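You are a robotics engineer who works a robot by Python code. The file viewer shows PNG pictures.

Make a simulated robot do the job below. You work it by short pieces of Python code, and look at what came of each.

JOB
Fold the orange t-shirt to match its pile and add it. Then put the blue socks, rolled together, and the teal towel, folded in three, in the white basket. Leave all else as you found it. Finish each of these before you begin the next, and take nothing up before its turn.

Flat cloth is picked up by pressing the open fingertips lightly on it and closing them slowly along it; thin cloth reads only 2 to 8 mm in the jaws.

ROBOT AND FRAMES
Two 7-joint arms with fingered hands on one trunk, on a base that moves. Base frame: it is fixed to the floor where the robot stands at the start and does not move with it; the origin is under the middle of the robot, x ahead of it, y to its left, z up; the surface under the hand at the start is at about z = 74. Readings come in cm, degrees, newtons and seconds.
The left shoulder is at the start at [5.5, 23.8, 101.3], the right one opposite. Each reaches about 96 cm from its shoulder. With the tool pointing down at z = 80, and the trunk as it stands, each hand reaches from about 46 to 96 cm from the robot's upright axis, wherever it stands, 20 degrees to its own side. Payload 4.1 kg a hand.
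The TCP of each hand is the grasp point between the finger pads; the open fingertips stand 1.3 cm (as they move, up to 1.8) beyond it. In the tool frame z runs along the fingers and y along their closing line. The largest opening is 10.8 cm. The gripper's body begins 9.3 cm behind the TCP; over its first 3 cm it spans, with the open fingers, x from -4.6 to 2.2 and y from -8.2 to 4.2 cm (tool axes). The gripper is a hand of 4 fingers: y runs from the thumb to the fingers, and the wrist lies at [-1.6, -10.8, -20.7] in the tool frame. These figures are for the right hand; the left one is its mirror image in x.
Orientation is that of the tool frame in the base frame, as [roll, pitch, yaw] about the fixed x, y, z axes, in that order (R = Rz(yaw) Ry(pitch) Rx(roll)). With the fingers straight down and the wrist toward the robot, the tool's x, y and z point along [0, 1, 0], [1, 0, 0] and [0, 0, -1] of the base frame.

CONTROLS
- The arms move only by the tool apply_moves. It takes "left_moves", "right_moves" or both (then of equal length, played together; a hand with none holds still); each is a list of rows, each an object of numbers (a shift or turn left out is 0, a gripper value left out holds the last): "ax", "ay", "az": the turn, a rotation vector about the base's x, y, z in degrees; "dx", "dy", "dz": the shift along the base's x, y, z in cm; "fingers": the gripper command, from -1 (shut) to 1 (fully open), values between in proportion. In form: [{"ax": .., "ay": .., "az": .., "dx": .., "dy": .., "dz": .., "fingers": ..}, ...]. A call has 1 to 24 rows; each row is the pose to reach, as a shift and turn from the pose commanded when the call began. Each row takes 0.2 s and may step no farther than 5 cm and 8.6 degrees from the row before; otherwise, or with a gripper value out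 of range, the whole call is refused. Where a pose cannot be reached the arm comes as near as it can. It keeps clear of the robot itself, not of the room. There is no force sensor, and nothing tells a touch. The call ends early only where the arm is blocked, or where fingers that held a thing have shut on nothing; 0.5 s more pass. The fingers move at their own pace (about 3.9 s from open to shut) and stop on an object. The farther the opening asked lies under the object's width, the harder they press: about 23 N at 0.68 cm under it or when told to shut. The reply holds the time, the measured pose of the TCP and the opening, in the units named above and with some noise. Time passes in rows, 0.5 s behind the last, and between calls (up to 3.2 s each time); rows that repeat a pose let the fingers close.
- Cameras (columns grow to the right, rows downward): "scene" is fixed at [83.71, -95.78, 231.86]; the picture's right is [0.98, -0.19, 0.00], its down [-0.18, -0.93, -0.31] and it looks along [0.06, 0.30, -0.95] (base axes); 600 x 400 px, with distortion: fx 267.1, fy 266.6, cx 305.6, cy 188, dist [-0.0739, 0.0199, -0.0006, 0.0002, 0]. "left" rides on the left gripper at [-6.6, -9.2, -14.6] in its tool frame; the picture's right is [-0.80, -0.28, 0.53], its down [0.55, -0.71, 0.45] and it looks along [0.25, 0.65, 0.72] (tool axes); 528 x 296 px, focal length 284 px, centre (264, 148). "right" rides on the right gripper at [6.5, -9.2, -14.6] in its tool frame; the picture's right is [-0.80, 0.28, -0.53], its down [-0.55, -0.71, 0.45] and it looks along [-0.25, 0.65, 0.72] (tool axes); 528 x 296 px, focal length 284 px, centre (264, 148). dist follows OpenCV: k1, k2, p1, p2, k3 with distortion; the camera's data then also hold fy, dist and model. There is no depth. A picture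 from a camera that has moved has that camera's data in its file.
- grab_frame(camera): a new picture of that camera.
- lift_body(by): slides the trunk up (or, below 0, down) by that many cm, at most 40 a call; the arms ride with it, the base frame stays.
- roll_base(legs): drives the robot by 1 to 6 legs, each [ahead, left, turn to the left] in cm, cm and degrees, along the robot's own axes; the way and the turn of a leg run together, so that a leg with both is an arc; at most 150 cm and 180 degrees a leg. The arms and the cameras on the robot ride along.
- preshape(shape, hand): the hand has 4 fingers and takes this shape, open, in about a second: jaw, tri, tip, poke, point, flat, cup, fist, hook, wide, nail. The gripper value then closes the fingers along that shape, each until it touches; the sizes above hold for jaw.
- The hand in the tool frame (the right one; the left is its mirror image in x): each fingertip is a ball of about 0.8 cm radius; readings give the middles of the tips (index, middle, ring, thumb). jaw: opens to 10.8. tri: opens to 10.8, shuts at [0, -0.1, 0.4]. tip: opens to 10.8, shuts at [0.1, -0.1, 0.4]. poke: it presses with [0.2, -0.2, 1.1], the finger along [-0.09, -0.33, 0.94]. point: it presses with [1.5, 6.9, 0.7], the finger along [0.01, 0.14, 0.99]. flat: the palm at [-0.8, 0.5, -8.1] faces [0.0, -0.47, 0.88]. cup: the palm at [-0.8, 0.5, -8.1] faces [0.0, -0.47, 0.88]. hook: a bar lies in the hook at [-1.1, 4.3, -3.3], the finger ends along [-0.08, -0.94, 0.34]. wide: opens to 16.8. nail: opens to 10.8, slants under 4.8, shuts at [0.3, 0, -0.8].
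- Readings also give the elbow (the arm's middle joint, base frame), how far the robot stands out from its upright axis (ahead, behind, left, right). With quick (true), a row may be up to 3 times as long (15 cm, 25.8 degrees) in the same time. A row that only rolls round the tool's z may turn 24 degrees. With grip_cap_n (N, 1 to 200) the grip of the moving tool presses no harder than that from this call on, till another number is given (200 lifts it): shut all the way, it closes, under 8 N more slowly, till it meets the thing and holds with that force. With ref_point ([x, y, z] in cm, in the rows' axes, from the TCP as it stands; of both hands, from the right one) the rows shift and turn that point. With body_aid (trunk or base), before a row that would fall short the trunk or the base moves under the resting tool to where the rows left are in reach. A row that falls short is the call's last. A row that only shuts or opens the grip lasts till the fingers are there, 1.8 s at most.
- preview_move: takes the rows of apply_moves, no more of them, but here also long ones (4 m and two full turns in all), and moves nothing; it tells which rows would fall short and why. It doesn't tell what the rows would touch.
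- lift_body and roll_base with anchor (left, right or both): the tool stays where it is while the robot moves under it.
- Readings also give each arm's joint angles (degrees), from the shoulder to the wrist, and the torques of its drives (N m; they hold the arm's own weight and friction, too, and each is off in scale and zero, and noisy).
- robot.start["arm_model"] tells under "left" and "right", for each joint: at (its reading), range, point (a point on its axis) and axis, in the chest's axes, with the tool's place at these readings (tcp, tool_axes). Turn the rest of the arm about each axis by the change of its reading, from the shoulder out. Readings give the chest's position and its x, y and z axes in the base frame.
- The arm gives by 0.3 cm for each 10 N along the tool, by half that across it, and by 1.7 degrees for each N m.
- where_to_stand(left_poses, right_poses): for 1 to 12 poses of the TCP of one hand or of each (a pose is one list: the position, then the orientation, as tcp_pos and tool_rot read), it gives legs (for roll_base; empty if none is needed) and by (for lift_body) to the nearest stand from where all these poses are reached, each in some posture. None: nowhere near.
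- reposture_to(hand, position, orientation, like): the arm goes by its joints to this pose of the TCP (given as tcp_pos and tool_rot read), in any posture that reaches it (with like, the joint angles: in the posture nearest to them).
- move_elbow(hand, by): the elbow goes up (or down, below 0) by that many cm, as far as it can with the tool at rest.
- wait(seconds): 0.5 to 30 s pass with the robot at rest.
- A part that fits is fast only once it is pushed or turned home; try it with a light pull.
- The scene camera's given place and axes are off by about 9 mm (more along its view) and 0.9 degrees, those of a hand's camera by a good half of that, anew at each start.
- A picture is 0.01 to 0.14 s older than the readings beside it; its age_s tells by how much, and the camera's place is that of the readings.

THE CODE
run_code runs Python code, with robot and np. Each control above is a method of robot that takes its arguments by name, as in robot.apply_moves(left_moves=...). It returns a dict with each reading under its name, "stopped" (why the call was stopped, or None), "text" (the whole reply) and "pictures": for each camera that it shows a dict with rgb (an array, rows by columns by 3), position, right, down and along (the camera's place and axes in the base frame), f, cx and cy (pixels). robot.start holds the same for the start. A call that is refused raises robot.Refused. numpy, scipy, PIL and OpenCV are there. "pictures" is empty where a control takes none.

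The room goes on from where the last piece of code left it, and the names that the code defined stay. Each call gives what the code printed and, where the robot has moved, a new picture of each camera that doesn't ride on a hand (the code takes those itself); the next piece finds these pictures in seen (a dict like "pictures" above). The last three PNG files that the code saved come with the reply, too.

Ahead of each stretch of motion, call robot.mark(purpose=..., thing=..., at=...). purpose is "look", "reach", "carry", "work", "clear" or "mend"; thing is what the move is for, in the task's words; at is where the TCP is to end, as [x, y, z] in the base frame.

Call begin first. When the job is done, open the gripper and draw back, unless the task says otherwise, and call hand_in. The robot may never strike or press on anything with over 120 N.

Request:
begin()

```text
The code runs in /workdir/runs/start0.
t: 0.0
left_tcp_pos: [48.85, 42.25, 91.75]
left_tool_rot: [-179.9, 0.0, 90.0]
left_gripper_width: 10.77
left_shape: jaw
left_fingertips: [[-0.92, 6.05, 0.43], [0.96, 6.26, 0.39], [2.77, 6.23, -0.08], [0.75, -6.04, 0.19]]
left_joint angles: [-42.3, 105.2, 49.4, 135.3, 77.1, -59.2, 53.8]
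left_joint torques: [8.94, 11.93, 11.06, -5.07, -1.53, 0.47, 0.1]
left_elbow: [7.8, 60.6, 112.1]
right_tcp_pos: [61.3, 5.04, 97.01]
right_tool_rot: [-179.9, 0.1, 90.0]
right_gripper_width: 10.79
right_shape: jaw
right_fingertips: [[0.87, 6.09, 0.45], [-0.97, 6.12, 0.4], [-2.81, 6.19, -0.03], [-0.71, -6.16, 0.24]]
right_joint angles: [103.6, 36.2, -68.3, 89.3, -108.0, 89.5, -105.6]
right_joint torques: [23.36, 7.74, 11.53, -2.6, 0.29, -0.46, -0.31]
right_elbow: [44.9, -29.5, 115.6]
trunk travel left (down, up): [-51.4, 42.6]
robot x, y, heading: [0.08, -0.23, -0.2]
stands out: [70.0, 29.0, 69.0, 36.0]
chest position: [0.34, 0.19, 100.73]
chest axes: [[1.0, 0.0, -0.0034], [0.0, 1.0, -0.0018], [0.0034, 0.0018, 1.0]]
at 0 s; pictures: scene
```

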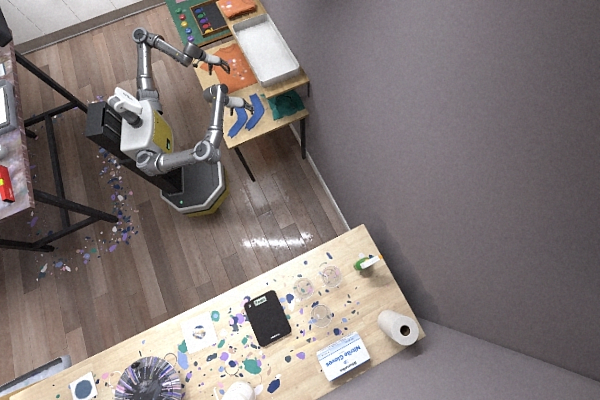

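```python
from PIL import Image
import numpy as np, cv2
print(robot.start.keys())
sc=robot.start['pictures']['scene']
print({k:v for k,v in sc.items() if k!='rgb'})
im=Image.fromarray(sc['rgb']).crop((150,0,330,170)).resize((1080,1020),Image.LANCZOS); im.save('sc.png')
for c in ['left','right']:
    r=robot.grab_frame(camera=c)
    p=r['pictures'][c]
    print({k:v for k,v in p.items() if k!='rgb'})
    Image.fromarray(p['rgb']).resize((1056,592),Image.LANCZOS).save(c+'.png')
print(robot.start['arm_model'])
```

```text
dict_keys(['stopped', 'text', 't', 'left_tcp_pos', 'left_tool_rot', 'left_gripper_width', 'left_shape', 'left_fingertips', 'left_joint angles', 'left_joint torques', 'left_elbow', 'right_tcp_pos', 'right_tool_rot', 'right_gripper_width', 'right_shape', 'right_fingertips', 'right_joint angles', 'right_joint torques', 'right_elbow', 'trunk travel left (down, up)', 'robot x, y, heading', 'stands out', 'chest position', 'chest axes', 'pictures', 'arm_model'])
{'position': array([ 83.71, -95.78, 231.86]), 'right': array([ 0.9824, -0.1868,  0.    ]), 'down': array([-0.1776, -0.934 , -0.3101]), 'along': array([ 0.0579,  0.3047, -0.9507]), 'f': 267.1, 'cx': 305.6, 'cy': 188.0, 'fy': 266.6, 'dist': array([-0.0739,  0.0199, -0.0006,  0.0002,  0.    ]), 'model': 'radial', 'age_s': 0.047}
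{'position': array([ 39.67,  35.71, 106.36]), 'right': array([-0.2852, -0.7982, -0.5306]), 'down': array([-0.7058,  0.5495, -0.4472]), 'along': array([ 0.6485,  0.2469, -0.7201]), 'f': 283.5, 'cx': 264.0, 'cy': 148.0, 'age_s': 0.029}
{'position': array([ 52.16,  11.66, 111.57]), 'right': array([ 0.2818, -0.7972,  0.534 ]), 'down': array([-0.7071, -0.5487, -0.446 ]), 'along': array([ 0.6486, -0.2518, -0.7183]), 'f': 283.5, 'cx': 264.0, 'cy': 148.0, 'age_s': 0.051}
{'left': {'at': [-42.26, 105.17, 49.44, 135.35, 77.06, -59.23, 53.77], 'range': [[-66.0, 170.0], [-23.0, 147.0], [-147.0, 147.0], [2.0, 144.0], [-164.0, 164.0], [-115.0, 115.0], [-172.0, 172.0]], 'point': [[6.66, 16.38, 0.08], [5.19, 23.57, 0.63], [4.91, 34.62, 3.76], [7.38, 60.37, 11.46], [17.1, 55.16, 11.28], [37.31, 43.46, 12.19], [40.64, 43.47, 7.81]], 'axis': [[0.001, -0.9548, -0.2973], [0.7423, 0.1999, -0.6396], [0.0246, -0.9619, -0.2722], [0.1285, 0.273, -0.9534], [-0.7142, 0.6925, 0.102], [-0.6418, -0.5897, -0.4903], [-0.6054, -0.0029, 0.7959]], 'slides': [False, False, False, False, False, False, False], 'tcp': [48.23, 41.91, -8.46], 'tool_axes': [[-0.0004, 1.0, 0.0033], [1.0, 0.0004, 0.0046], [0.0046, 0.0033, -1.0]]}, 'right': {'at': [103.6, 36.24, -68.35, 89.25, -107.96, 89.45, -105.57], 'range': [[-66.0, 170.0], [-23.0, 147.0], [-147.0, 147.0], [2.0, 144.0], [-164.0, 164.0], [-115.0, 115.0], [-172.0, 172.0]], 'point': [[6.66, -16.75, 0.02], [8.76, -23.32, 2.58], [19.3, -26.15, 6.16], [44.55, -29.72, 14.99], [49.76, -20.37, 17.63], [49.69, 3.01, 17.37], [53.03, 3.02, 13.0]], 'axis': [[-0.001, -0.9559, 0.2938], [0.2383, -0.2855, -0.9283], [0.9177, -0.2467, 0.3115], [-0.3388, -0.0763, 0.9378], [0.2195, 0.9628, 0.1576], [-0.7659, 0.2701, -0.5835], [0.6064, 0.0019, -0.7951]], 'slides': [False, False, False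, False, False, False, False], 'tcp': [60.64, 4.68, -3.26], 'tool_axes': [[0.0003, 1.0, 0.0026], [1.0, -0.0003, 0.0058], [0.0058, 0.0026, -1.0]]}}
at 0 s; pictures: sc.png, left.png, right.png
```

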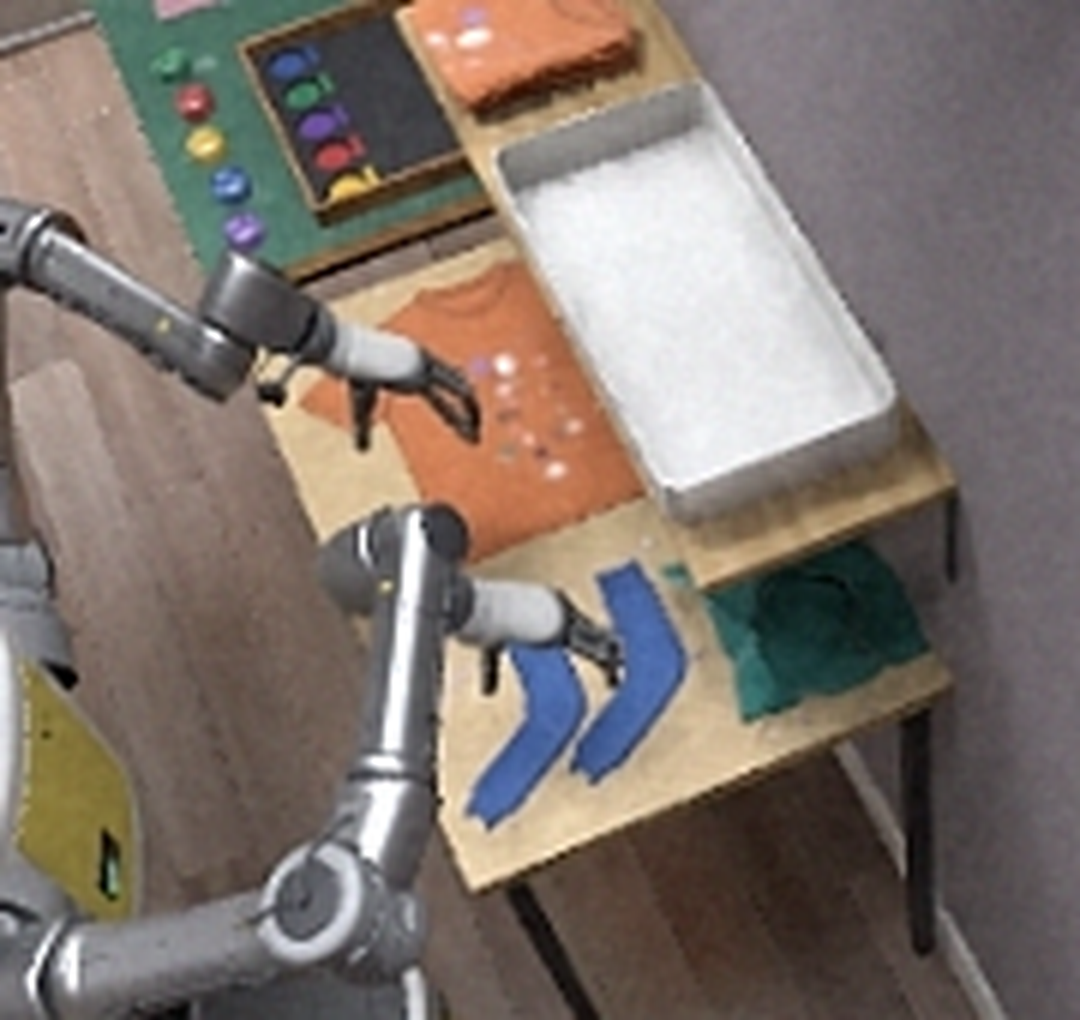

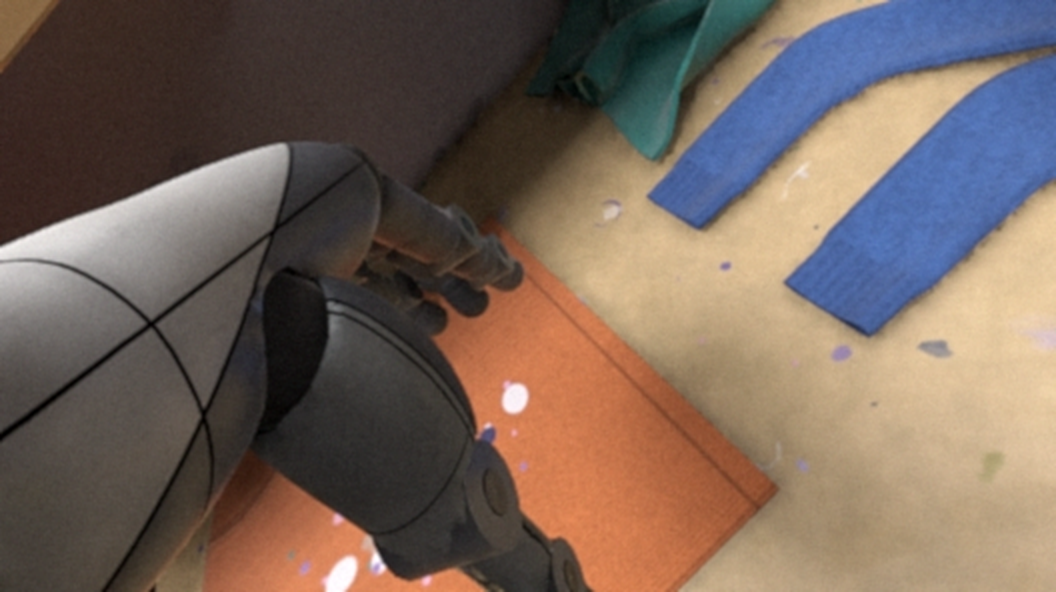

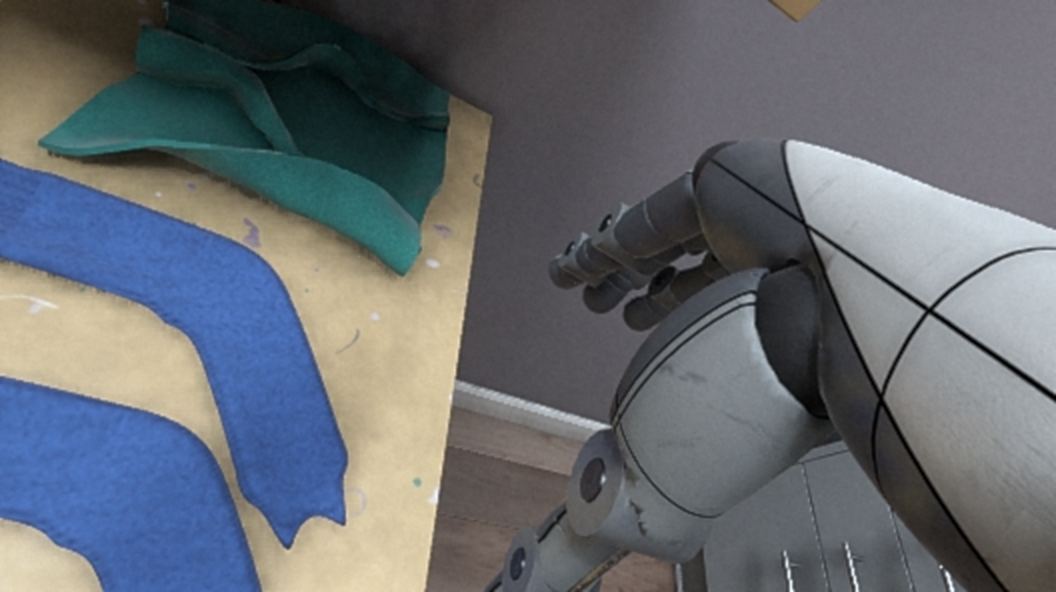

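```python
from scipy.spatial.transform import Rotation as Rot
def proj(p,P):
    P=np.atleast_2d(np.array(P,float)); d=P-p['position']
    x=d@p['right']; y=d@p['down']; z=d@p['along']
    x=x/z; y=y/z
    if 'dist' in p and p['dist'] is not None:
        k1,k2,p1,p2,k3=p['dist']; r2=x*x+y*y
        f=1+k1*r2+k2*r2*r2+k3*r2**3
        x,y=x*f+2*p1*x*y+p2*(r2+2*x*x), y*f+p1*(r2+2*y*y)+2*p2*x*y
    uv=np.stack([p['cx']+p['f']*x,p['cy']+p.get('fy',p['f'])*y],-1)
    uv[z<=0]=-1e4
    return uv
def ray(p,u,v):
    if 'dist' in p and p['dist'] is not None:
        K=np.array([[p['f'],0,p['cx']],[0,p.get('fy',p['f']),p['cy']],[0,0,1.]])
        x,y=cv2.undistortPoints(np.array([[[u,v]]],float),K,np.array(p['dist'],float))[0,0]
    else:
        x=(u-p['cx'])/p['f']; y=(v-p['cy'])/p['f']
    d=x*p['right']+y*p['down']+p['along']
    return d/np.linalg.norm(d)
def hit(p,u,v,z=74):
    d=ray(p,u,v); o=p['position']; return o+d*(z-o[2])/d[2]
def tri(obs):
    A=np.zeros((3,3));b=np.zeros(3)
    for p,u,v in obs:
        d=ray(p,u,v);M=np.eye(3)-np.outer(d,d);A+=M;b+=M@p['position']
    X=np.linalg.solve(A,b)
    res=[np.linalg.norm(np.cross(X-p['position'],ray(p,u,v))) for p,u,v in obs]
    return X,np.round(res,2)
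def topview(p,x0,x1,y0,y1,z=74,s=10,grid=10,name=None):
    # picture: up=+x, left=+y
    xs=np.arange(x1,x0,-1/s); ys=np.arange(y1,y0,-1/s)
    Y,X=np.meshgrid(ys,xs)
    uv=proj(p,np.stack([X.ravel(),Y.ravel(),np.full(X.size,z)],-1)).astype(np.float32)
    out=cv2.remap(p['rgb'],uv[:,0].reshape(X.shape),uv[:,1].reshape(X.shape),cv2.INTER_CUBIC)
    out=np.ascontiguousarray(out)
    if grid:
        ov=out.copy()
        for x in np.arange(np.ceil(x0/grid)*grid,x1,grid):
            r=int((x1-x)*s); cv2.line(ov,(0,r),(out.shape[1],r),(255,255,255),1); cv2.putText(out,str(int(x)),(2,r-2),0,0.45,(255,255,0),1);cv2.putText(ov,str(int(x)),(2,r-2),0,0.45,(255,255,0),1)
        for y in np.arange(np.ceil(y0/grid)*grid,y1,grid):
            c=int((y1-y)*s); cv2.line(ov,(c,0),(c,out.shape[0]),(255,255,255),1); cv2.putText(out,str(int(y)),(c+2,12),0,0.45,(255,255,0),1);cv2.putText(ov,str(int(y)),(c+2,12),0,0.45,(255,255,0),1)
        out=cv2.addWeighted(out,0.65,ov,0.35,0)
    if name: Image.fromarray(out).save(name)
    return out
S0=robot.start['pictures']['scene']
L0=robot.grab_frame(camera='left')['pictures']['left']; R0=robot.grab_frame(camera='right')['pictures']['right']
topview(S0,20,130,-30,110,74,8,name='ts.png')
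topview(L0,20,130,-30,110,74,8,name='tl.png')
topview(R0,20,130,-30,110,74,8,name='tr.png');
```

```text
at 0 s; pictures: ts.png, tl.png, tr.png
```

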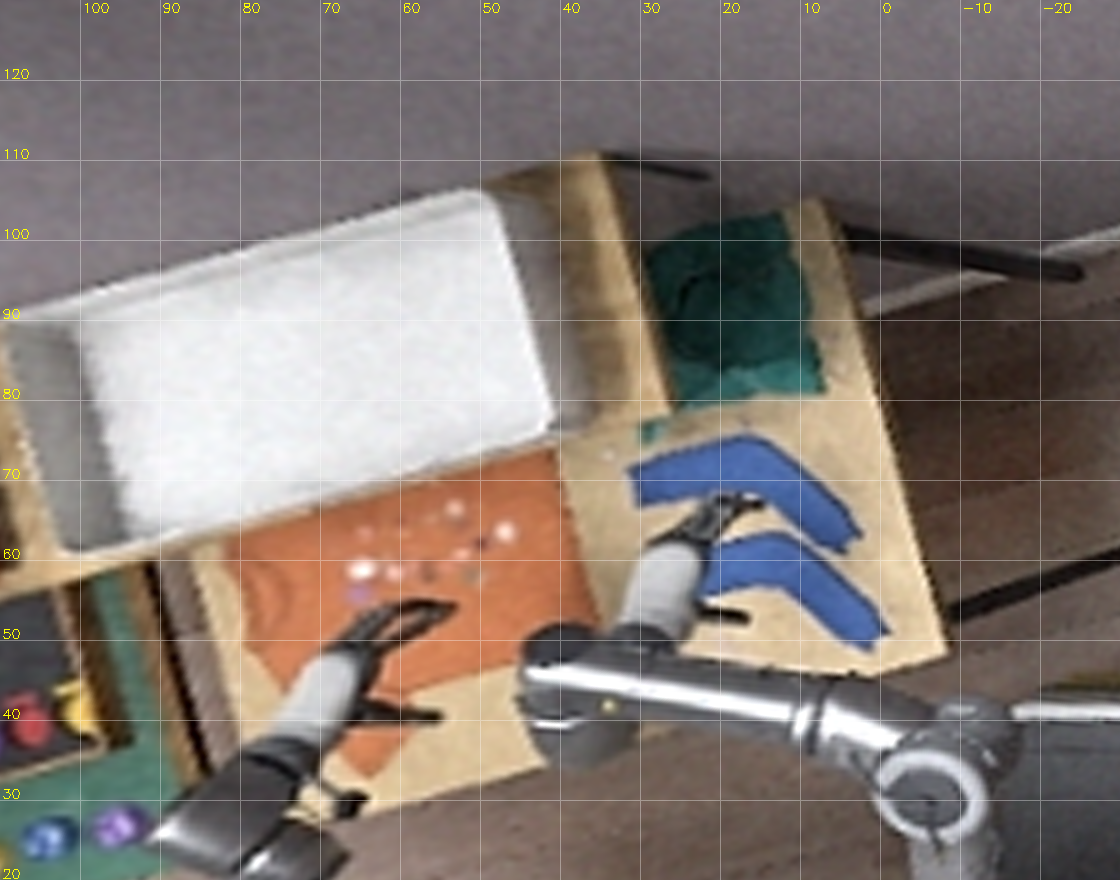

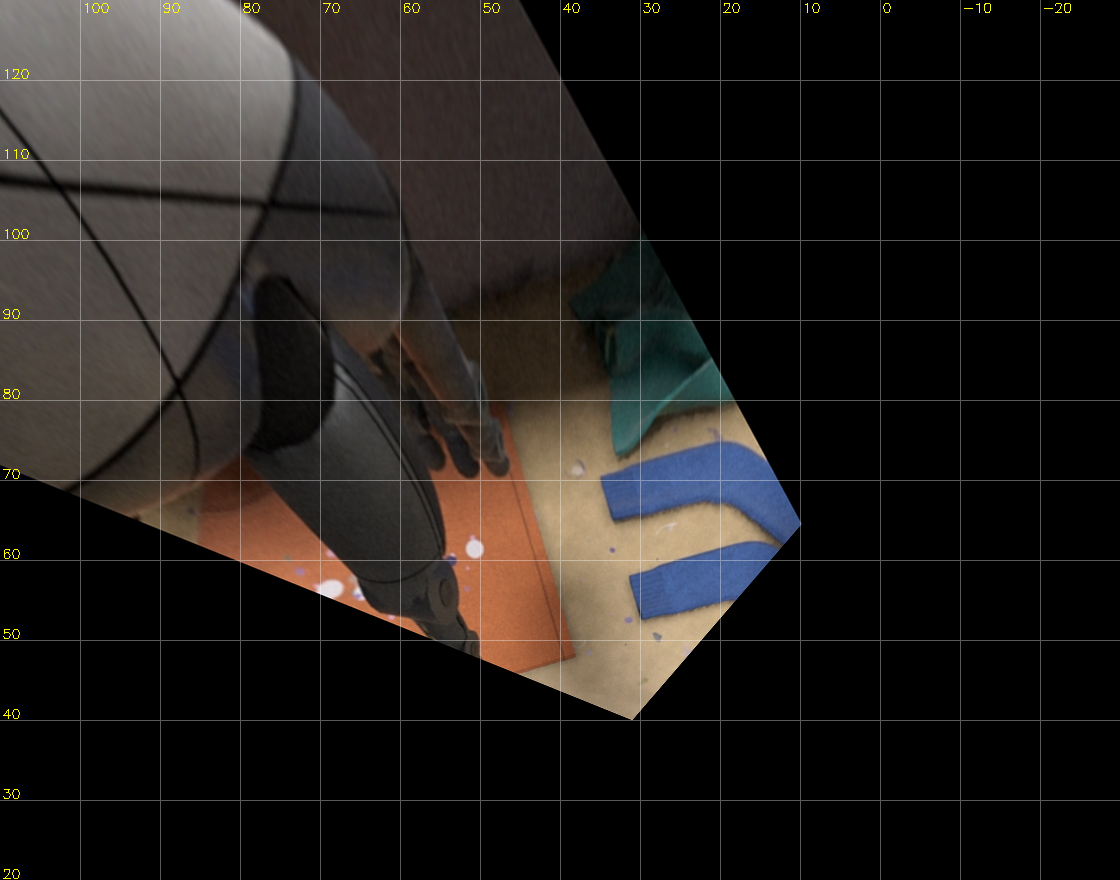

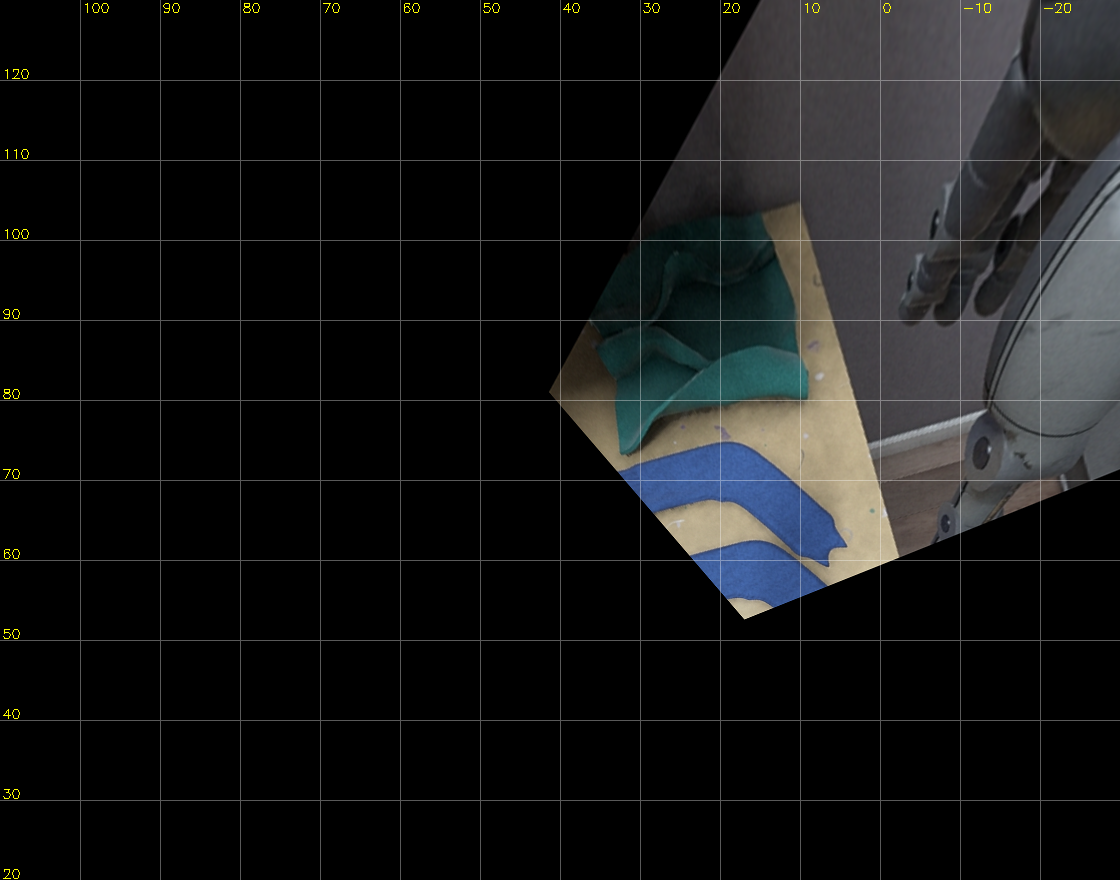

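```python
def c2(u,v): return ((u+0.5)/2-0.5,(v+0.5)/2-0.5)
def c6(u,v): return (150+(u+0.5)/6-0.5,(v+0.5)/6-0.5)
for a,b in [((655,160),(40,145)),((778,42),(252,232)),((797,175),(35,303))]:
    print(tri([(L0,*c2(*a)),(R0,*c2(*b))]))
print('shelf corner',tri([(R0,*c2(797,20)),(S0,*c6(697,590))]),tri([(R0,*c2(797,20)),(S0,*c6(957,485))]))
pts=[(hit(L0,*c2(650,197)),(637,563)),(hit(L0,*c2(700,230)),(598,575)),(hit(L0,*c2(515,398)),(556,470)),(hit(R0,*c2(492,115)),(950,678)),(hit(R0,*c2(290,547)),(573,770)),(hit(R0,*c2(344,523)),(596,783)),(hit(R0,*c2(404,275)),(745,720)),(hit(L0,*c2(341,575)),(505,363))]
for P,q in pts: print(P.round(1), hit(S0,*c6(*q)).round(1), (proj(S0,P)[0]-c6(*q)).round(1))
im=Image.fromarray(S0['rgb']).crop((190,0,290,50)).resize((1200,600),Image.BICUBIC); im.save('a.png')
```

```text
(array([73.78414728, 32.79387263, 73.2174929 ]), array([0.09, 0.09]))
(array([76.97192586, 20.04591734, 72.80814316]), array([0.1, 0.1]))
(array([65.24584683, 26.05214439, 72.51839271]), array([0.11, 0.11]))
shelf corner (array([ 79.46078672,   2.45151411, 105.23213534]), array([0.52, 0.52])) (array([102.52805362,   0.93305643, 105.31137484]), array([6.78, 6.78]))
[70.1 34.8 74. ] [71.7 31.2 74. ] [-2.8 -3.8]
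[64.9 33.4 74. ] [66.9 30.4 74. ] [-3.3 -3. ]
[61.4 50.7 74. ] [63.6 46.8 74. ] [-3.5 -3.6]
[104.9  10.1  74. ] [105.1   8.3  74. ] [-0.8 -2.2]
[59.3  6.4 74. ] [61.1  4.5 74. ] [-2.9 -2. ]
[61.8  4.2 74. ] [63.5  2.3 74. ] [-2.8 -2. ]
[80.3  9.1 74. ] [81.2  7.2 74. ] [-1.6 -2.1]
[56.4 68.8 74. ] [59. 65. 74.] [-3.8 -3.2]
at 0 s; pictures: a.png
```

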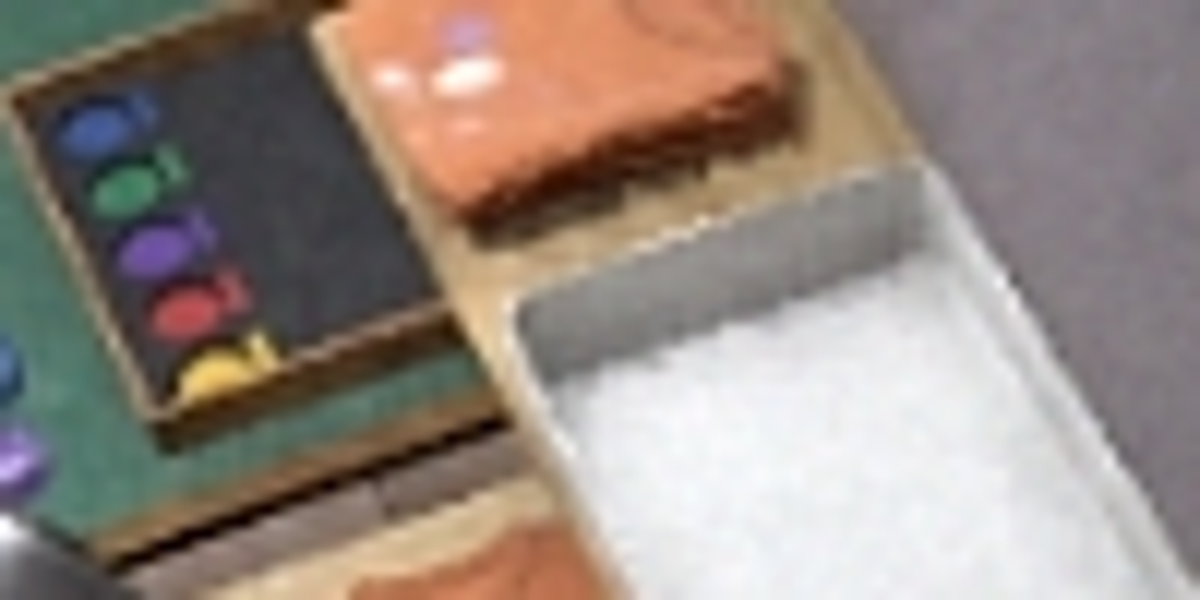

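```python
from scipy.optimize import least_squares
def adj(p,a):
    q=dict(p); R=Rot.from_rotvec(np.radians(a[:3])).as_matrix()
    for k in ['right','down','along']: q[k]=R@p[k]
    q['position']=p['position']+a[3:6]; return q
ZT=73.5
obs=[((L0,650,197),(637,563)),((L0,700,230),(598,575)),((L0,515,398),(556,470)),((R0,492,115),(950,678)),((R0,290,547),(573,770)),((R0,344,523),(596,783)),((R0,404,275),(745,720)),((L0,341,575),(505,363))]
pts=[(hit(o[0],*c2(o[1],o[2]),ZT),c6(*q)) for o,q in obs]
pts+= [(np.array([48.85-6.04,42.25+0.75,91.75-0.19]),c6(362,443)),(np.array([61.3-6.16,5.04-0.71,97.01-0.24]),c6(488,688))]
def res(a):
    q=adj(S0,a); return np.concatenate([(proj(q,P)[0]-uv)/0.7 for P,uv in pts]+[a[:3]/0.7,a[3:]/0.8])
SA=least_squares(res,np.zeros(6)).x; print(SA.round(2)); print((res(SA)[:-6]*0.7).reshape(-1,2).round(1))
S0c=adj(S0,SA)
TH=np.radians(14.5)
def uv_(P): P=np.array(P,float); return np.array([P[0]*np.cos(TH)+P[1]*np.sin(TH),-P[0]*np.sin(TH)+P[1]*np.cos(TH),P[2]])
def xy_(P): P=np.array(P,float); return np.array([P[0]*np.cos(TH)-P[1]*np.sin(TH),P[0]*np.sin(TH)+P[1]*np.cos(TH),P[2]])
def toT(p):
    q=dict(p)
    for k in ['position','right','down','along']: q[k]=uv_(p[k])
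    return q
print(tri([(toT(R0),*c2(797,20)),(toT(S0c),*c6(700,593))]))
topview(toT(S0c),-90,120,-50,150,0,4.5,grid=20,name='a.png')
topview(toT(S0c),30,115,-30,100,ZT,9,name='b.png')
topview(toT(S0c),60,115,-30,100,108,9,name='c.png');
```

```text
[ 0.49  0.39  0.08  0.14 -0.85  1.66]
[[ 0.3 -0.6]
 [-0.2  0.2]
 [-0.4 -0.3]
 [ 1.9  0.5]
 [-0.1  0.9]
 [ 0.   0.8]
 [ 1.1  0.6]
 [-0.7  0.1]
 [-0.7 -0.5]
 [-1.  -1.5]]
(array([ 76.87481761, -16.57768502, 105.77152242]), array([0.02, 0.02]))
at 0 s; pictures: a.png, b.png, c.png
```

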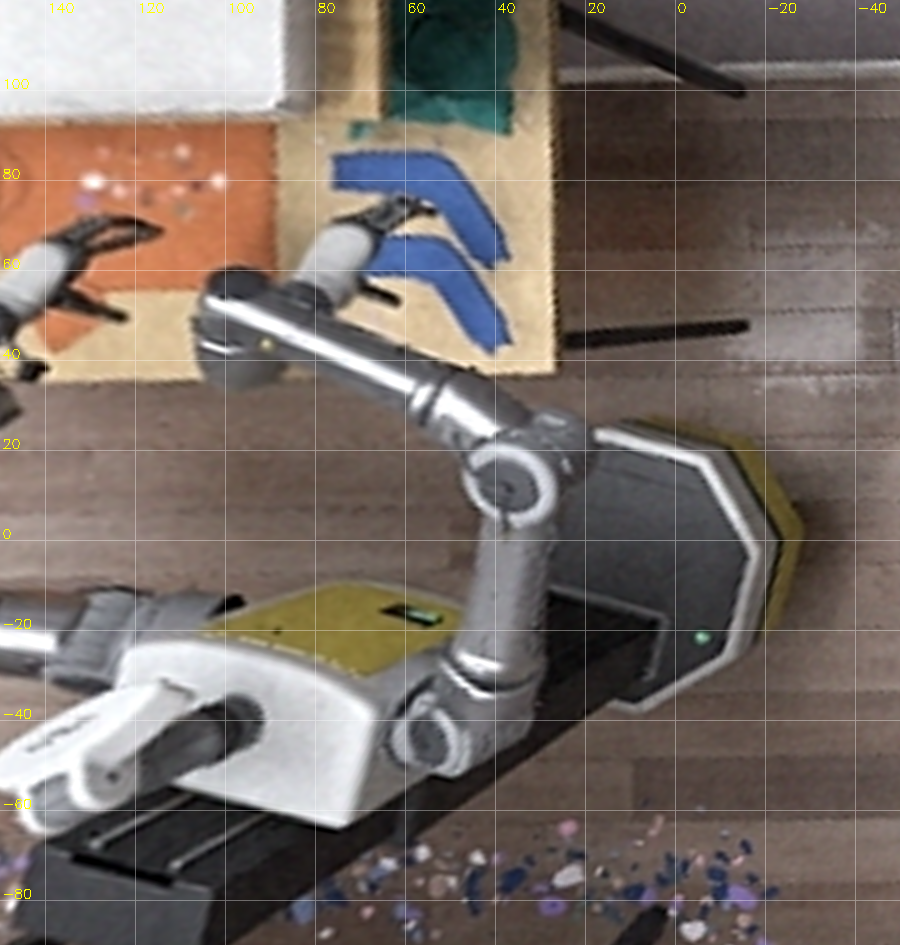

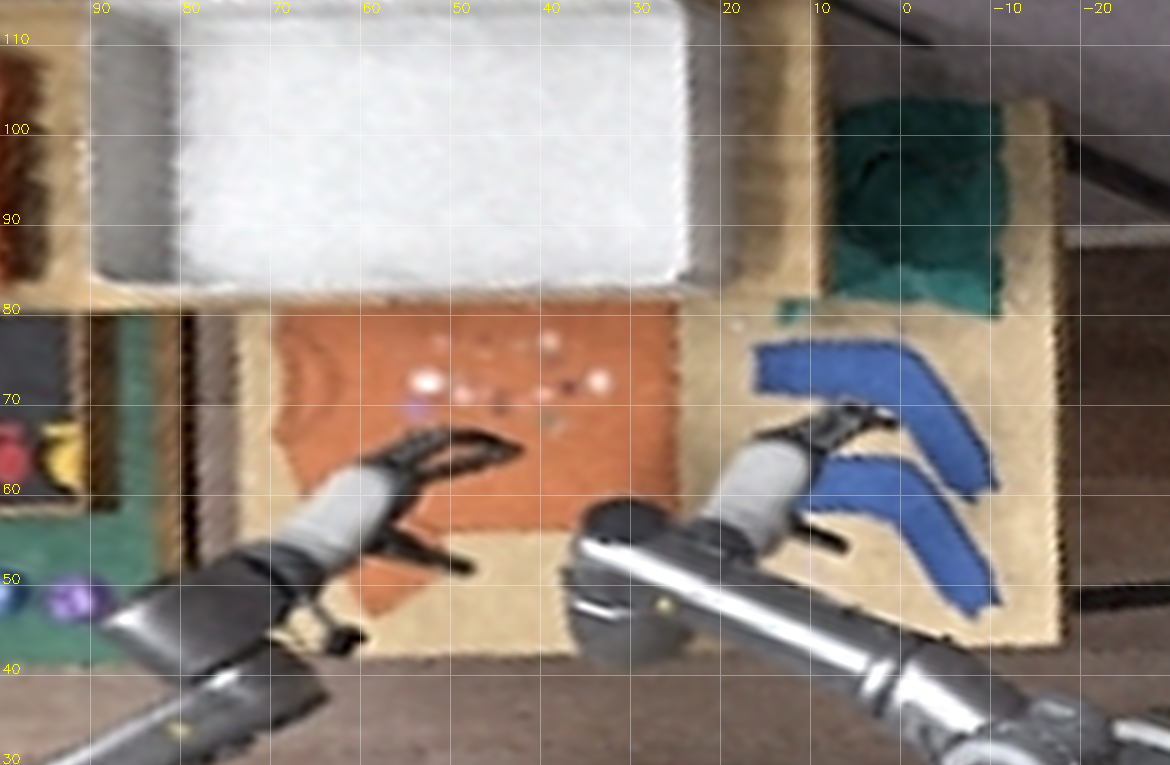

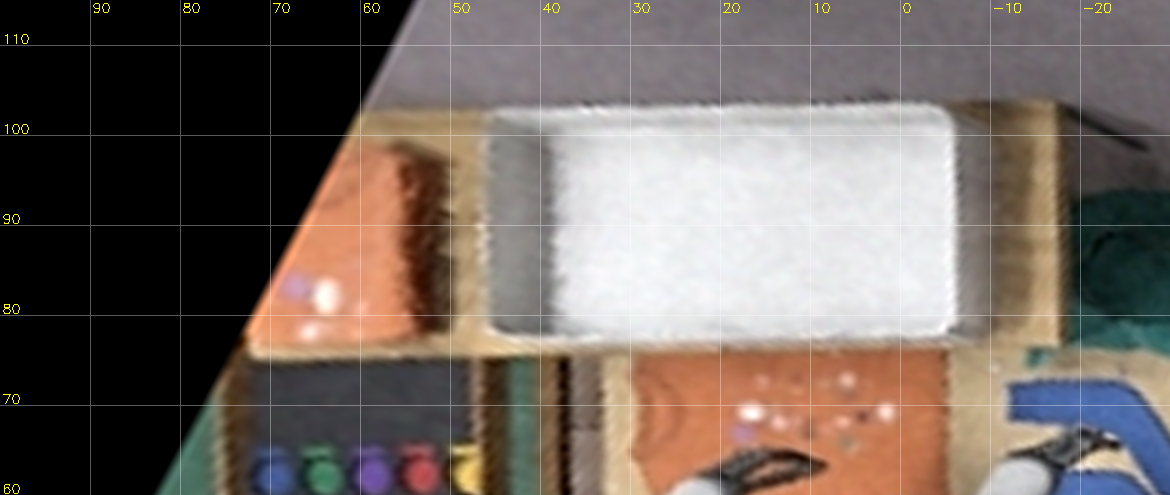

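```python
RT=Rot.from_euler('z',TH)   # T frame -> base
R_DEF=Rot.from_matrix(np.array([[0,1,0],[1,0,0],[0,0,-1.]]).T)
ST={'r':robot.start}
CMD={}
def meas(h,r=None):
    r=r or ST['r']
    return uv_(r[h+'_tcp_pos']), RT.inv()*Rot.from_euler('xyz',r[h+'_tool_rot'],degrees=True)
def sync(hs=('left','right')):
    for h in hs:
        p,R=meas(h); CMD[h]=[p,R,CMD[h][2] if h in CMD else 1.0]
def ori(yaw=0,pitch=0,roll=0):
    # yaw about z (left +); pitch>0: fingers point away from wrist side (forward); roll>0: fingertips point to the left
    return Rot.from_euler('z',yaw,degrees=True)*Rot.from_euler('y',-pitch,degrees=True)*Rot.from_euler('x',roll,degrees=True)*R_DEF
def ypr(R):
    y,p,r=(R*R_DEF.inv()).as_euler('ZYX',degrees=True); return np.round([y,-p,r],1)
def basepose(r=None):
    r=r or ST['r']; x,y,hd=r['robot x, y, heading']; p=uv_([x,y,0]); return np.array([p[0],p[1],hd-np.degrees(TH)])
def show(r=None):
    r=r or ST['r']
    print('t',r['t'],'stopped',r['stopped'],'base',basepose(r).round(1),'chest z',r['chest position'][2])
    for h in ['left','right']:
        p,R=meas(h,r); print(h,p.round(2),ypr(R),'w',r[h+'_gripper_width'],'elb',uv_(r[h+'_elbow']).round(0),'q',r[h+'_joint angles'])
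def leg_to(u,v,hd):
    b=basepose(); d=np.array([u-b[0],v-b[1]]); a=np.radians(b[2])
    d=np.array([[np.cos(a),np.sin(a)],[-np.sin(a),np.cos(a)]])@d
    t=np.radians(hd-b[2])
    if abs(t)>1e-4:
        V=np.array([[np.sin(t),-(1-np.cos(t))],[1-np.cos(t),np.sin(t)]])/t; d=np.linalg.solve(V,d)
    return [float(d[0]),float(d[1]),float(np.degrees(t))]
def mark(purpose,thing,at): robot.mark(purpose=purpose,thing=thing,at=[float(x) for x in xy_(at)])
def cam(c):
    p=robot.grab_frame(camera=c)['pictures'][c]
    if c=='scene': p=adj(p,SA)
    return toT(p)
def save(p,name,k=2): Image.fromarray(p['rgb']).resize((p['rgb'].shape[1]*k,p['rgb'].shape[0]*k),Image.LANCZOS).save(name)
mark('look','pile of orange t-shirts',[61,51,125])
ST['r']=robot.lift_body(by=28); show()
ST['r']=robot.roll_base(legs=[leg_to(0,46,0)]); show()
sync()
L1,R1,S1=cam('left'),cam('right'),cam('scene')
save(L1,'left.png');save(R1,'right.png')
topview(S1,30,115,-30,100,ZT,9,name='b.png');
```

```text
t 3.9 stopped None base [  0.   -0.2 -14.7] chest z 128.66
left [ 57.95  28.64 119.7 ] [-14.5  -0.2  -0.1] w 10.77 elb [ 23.  57. 140.] q [-42.7, 105.2, 50.0, 135.4, 77.2, -59.3, 53.8]
right [ 60.67 -10.5  124.93] [-14.5  -0.1  -0.1] w 10.79 elb [ 36. -40. 144.] q [103.6, 36.3, -68.4, 89.3, -107.9, 89.5, -105.6]
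t 7.1 stopped None base [-0.5 46.1  0.8] chest z 128.66
left [ 47.73  89.02 119.83] [ 0.9 -0.2  0.1] w 10.77 elb [  6. 107. 140.] q [-42.6, 105.3, 50.0, 135.4, 77.2, -59.3, 53.8]
right [ 60.71  51.95 124.99] [ 0.8 -0.1  0. ] w 10.79 elb [ 45.  17. 144.] q [103.6, 36.5, -68.4, 89.4, -107.8, 89.5, -105.6]
at 7 s; pictures: scene, left.png, right.png, b.png
```

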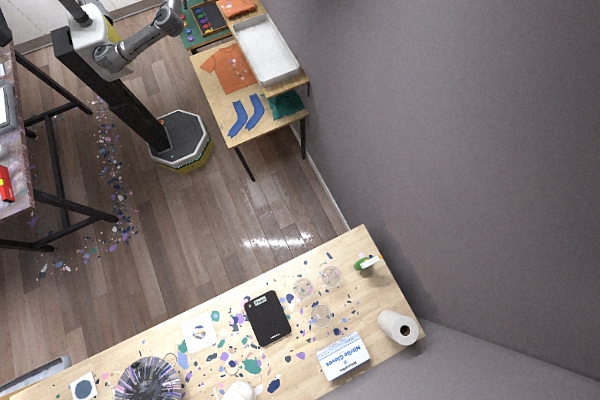

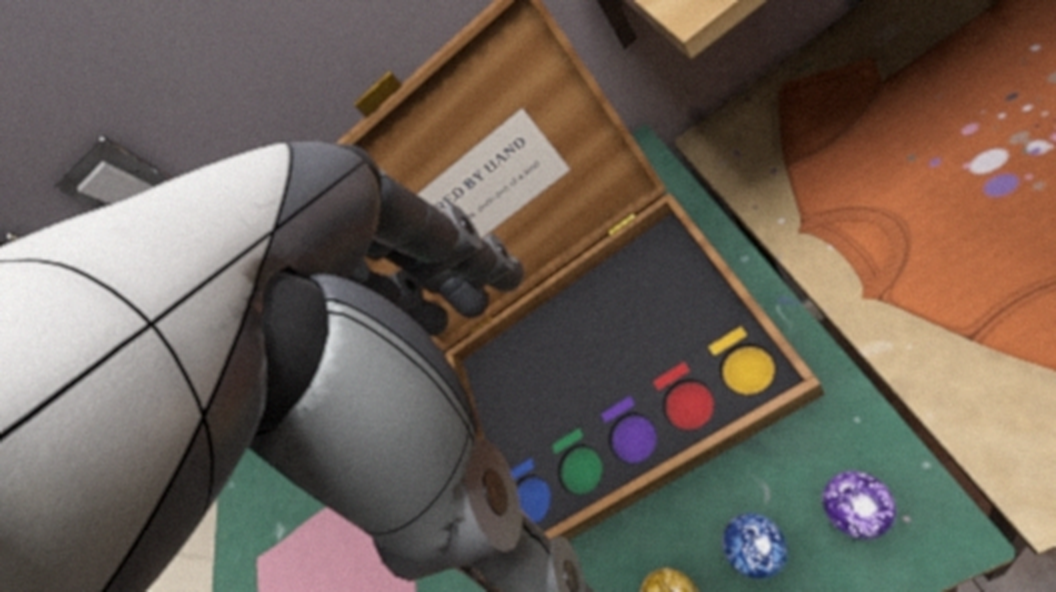

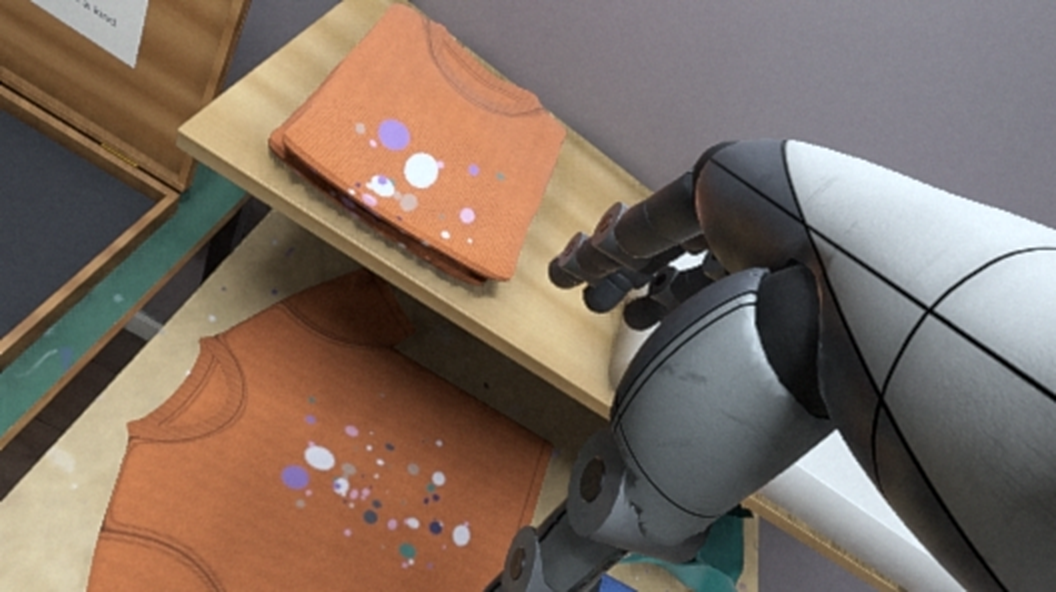

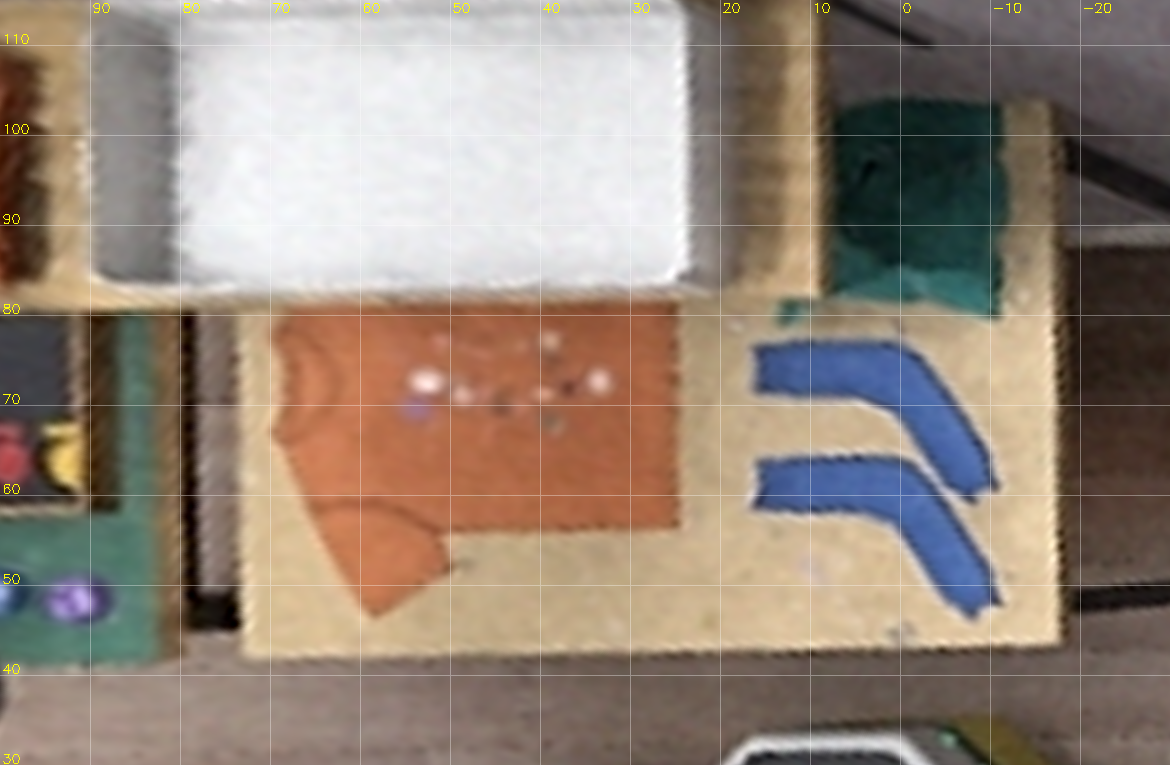

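```python
print('shelf corner top',tri([(L1,*c2(686,42)),(R1,*c2(179,128))]))
print('shelf corner bot',tri([(L1,*c2(694,57)),(R1,*c2(178,145))]))
print('collar near',tri([(L1,*c2(863,295)),(R1,*c2(128,423))]))
print('collar far',tri([(L1,*c2(800,231)),(R1,*c2(200,339))]))
print('white',tri([(L1,*c2(989,161)),(R1,*c2(319,458))]))
print('purple',tri([(L1,*c2(1002,185)),(R1,*c2(294,476))]))
def c12(u,v): return (190+(u+0.5)/12-0.5,(v+0.5)/12-0.5)
S0t=toT(S0c)
print('pile white',tri([(S0t,*c12(470,76)),(R1,*c2(421,170))]))
print('pile purple',tri([(S0t,*c12(463,33)),(R1,*c2(394,134))]))
print('pile corner',tri([(S0t,*c12(458,205)),(R1,*c2(510,277))]))
print('pile corner',tri([(S0t,*c12(780,55)),(R1,*c2(567,127))]))
topview(R1,40,110,15,80,74,14,grid=5,name='a.png')
topview(R1,70,108,42,80,110,24,grid=5,name='b.png')
topview(L1,40,110,15,110,74,11,grid=5,name='c.png');
```

```text
shelf corner top (array([ 76.27211346,  73.5566786 , 106.11810579]), array([0.03, 0.03]))
shelf corner bot (array([ 76.23944346,  73.45370056, 104.54722424]), array([0.04, 0.04]))
collar near (array([67.61546023, 69.33410516, 72.56338629]), array([0.05, 0.05]))
collar far (array([78.66626846, 69.62353311, 72.27405426]), array([0.06, 0.06]))
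white (array([73.45853646, 51.57004239, 72.88722593]), array([0.06, 0.06]))
purple (array([70.37839519, 52.83674444, 73.06066961]), array([0.05, 0.05]))
pile white (array([ 81.63486775,  59.78452036, 110.68903063]), array([0.04, 0.04]))
pile purple (array([ 82.3564327 ,  62.63670768, 111.19146015]), array([0.01, 0.01]))
pile corner (array([ 77.88848741,  50.55278642, 110.75787155]), array([0.14, 0.14]))
pile corner (array([ 97.07805765,  51.94698237, 111.445326  ]), array([0.35, 0.35]))
at 7 s; pictures: a.png, b.png, c.png
```

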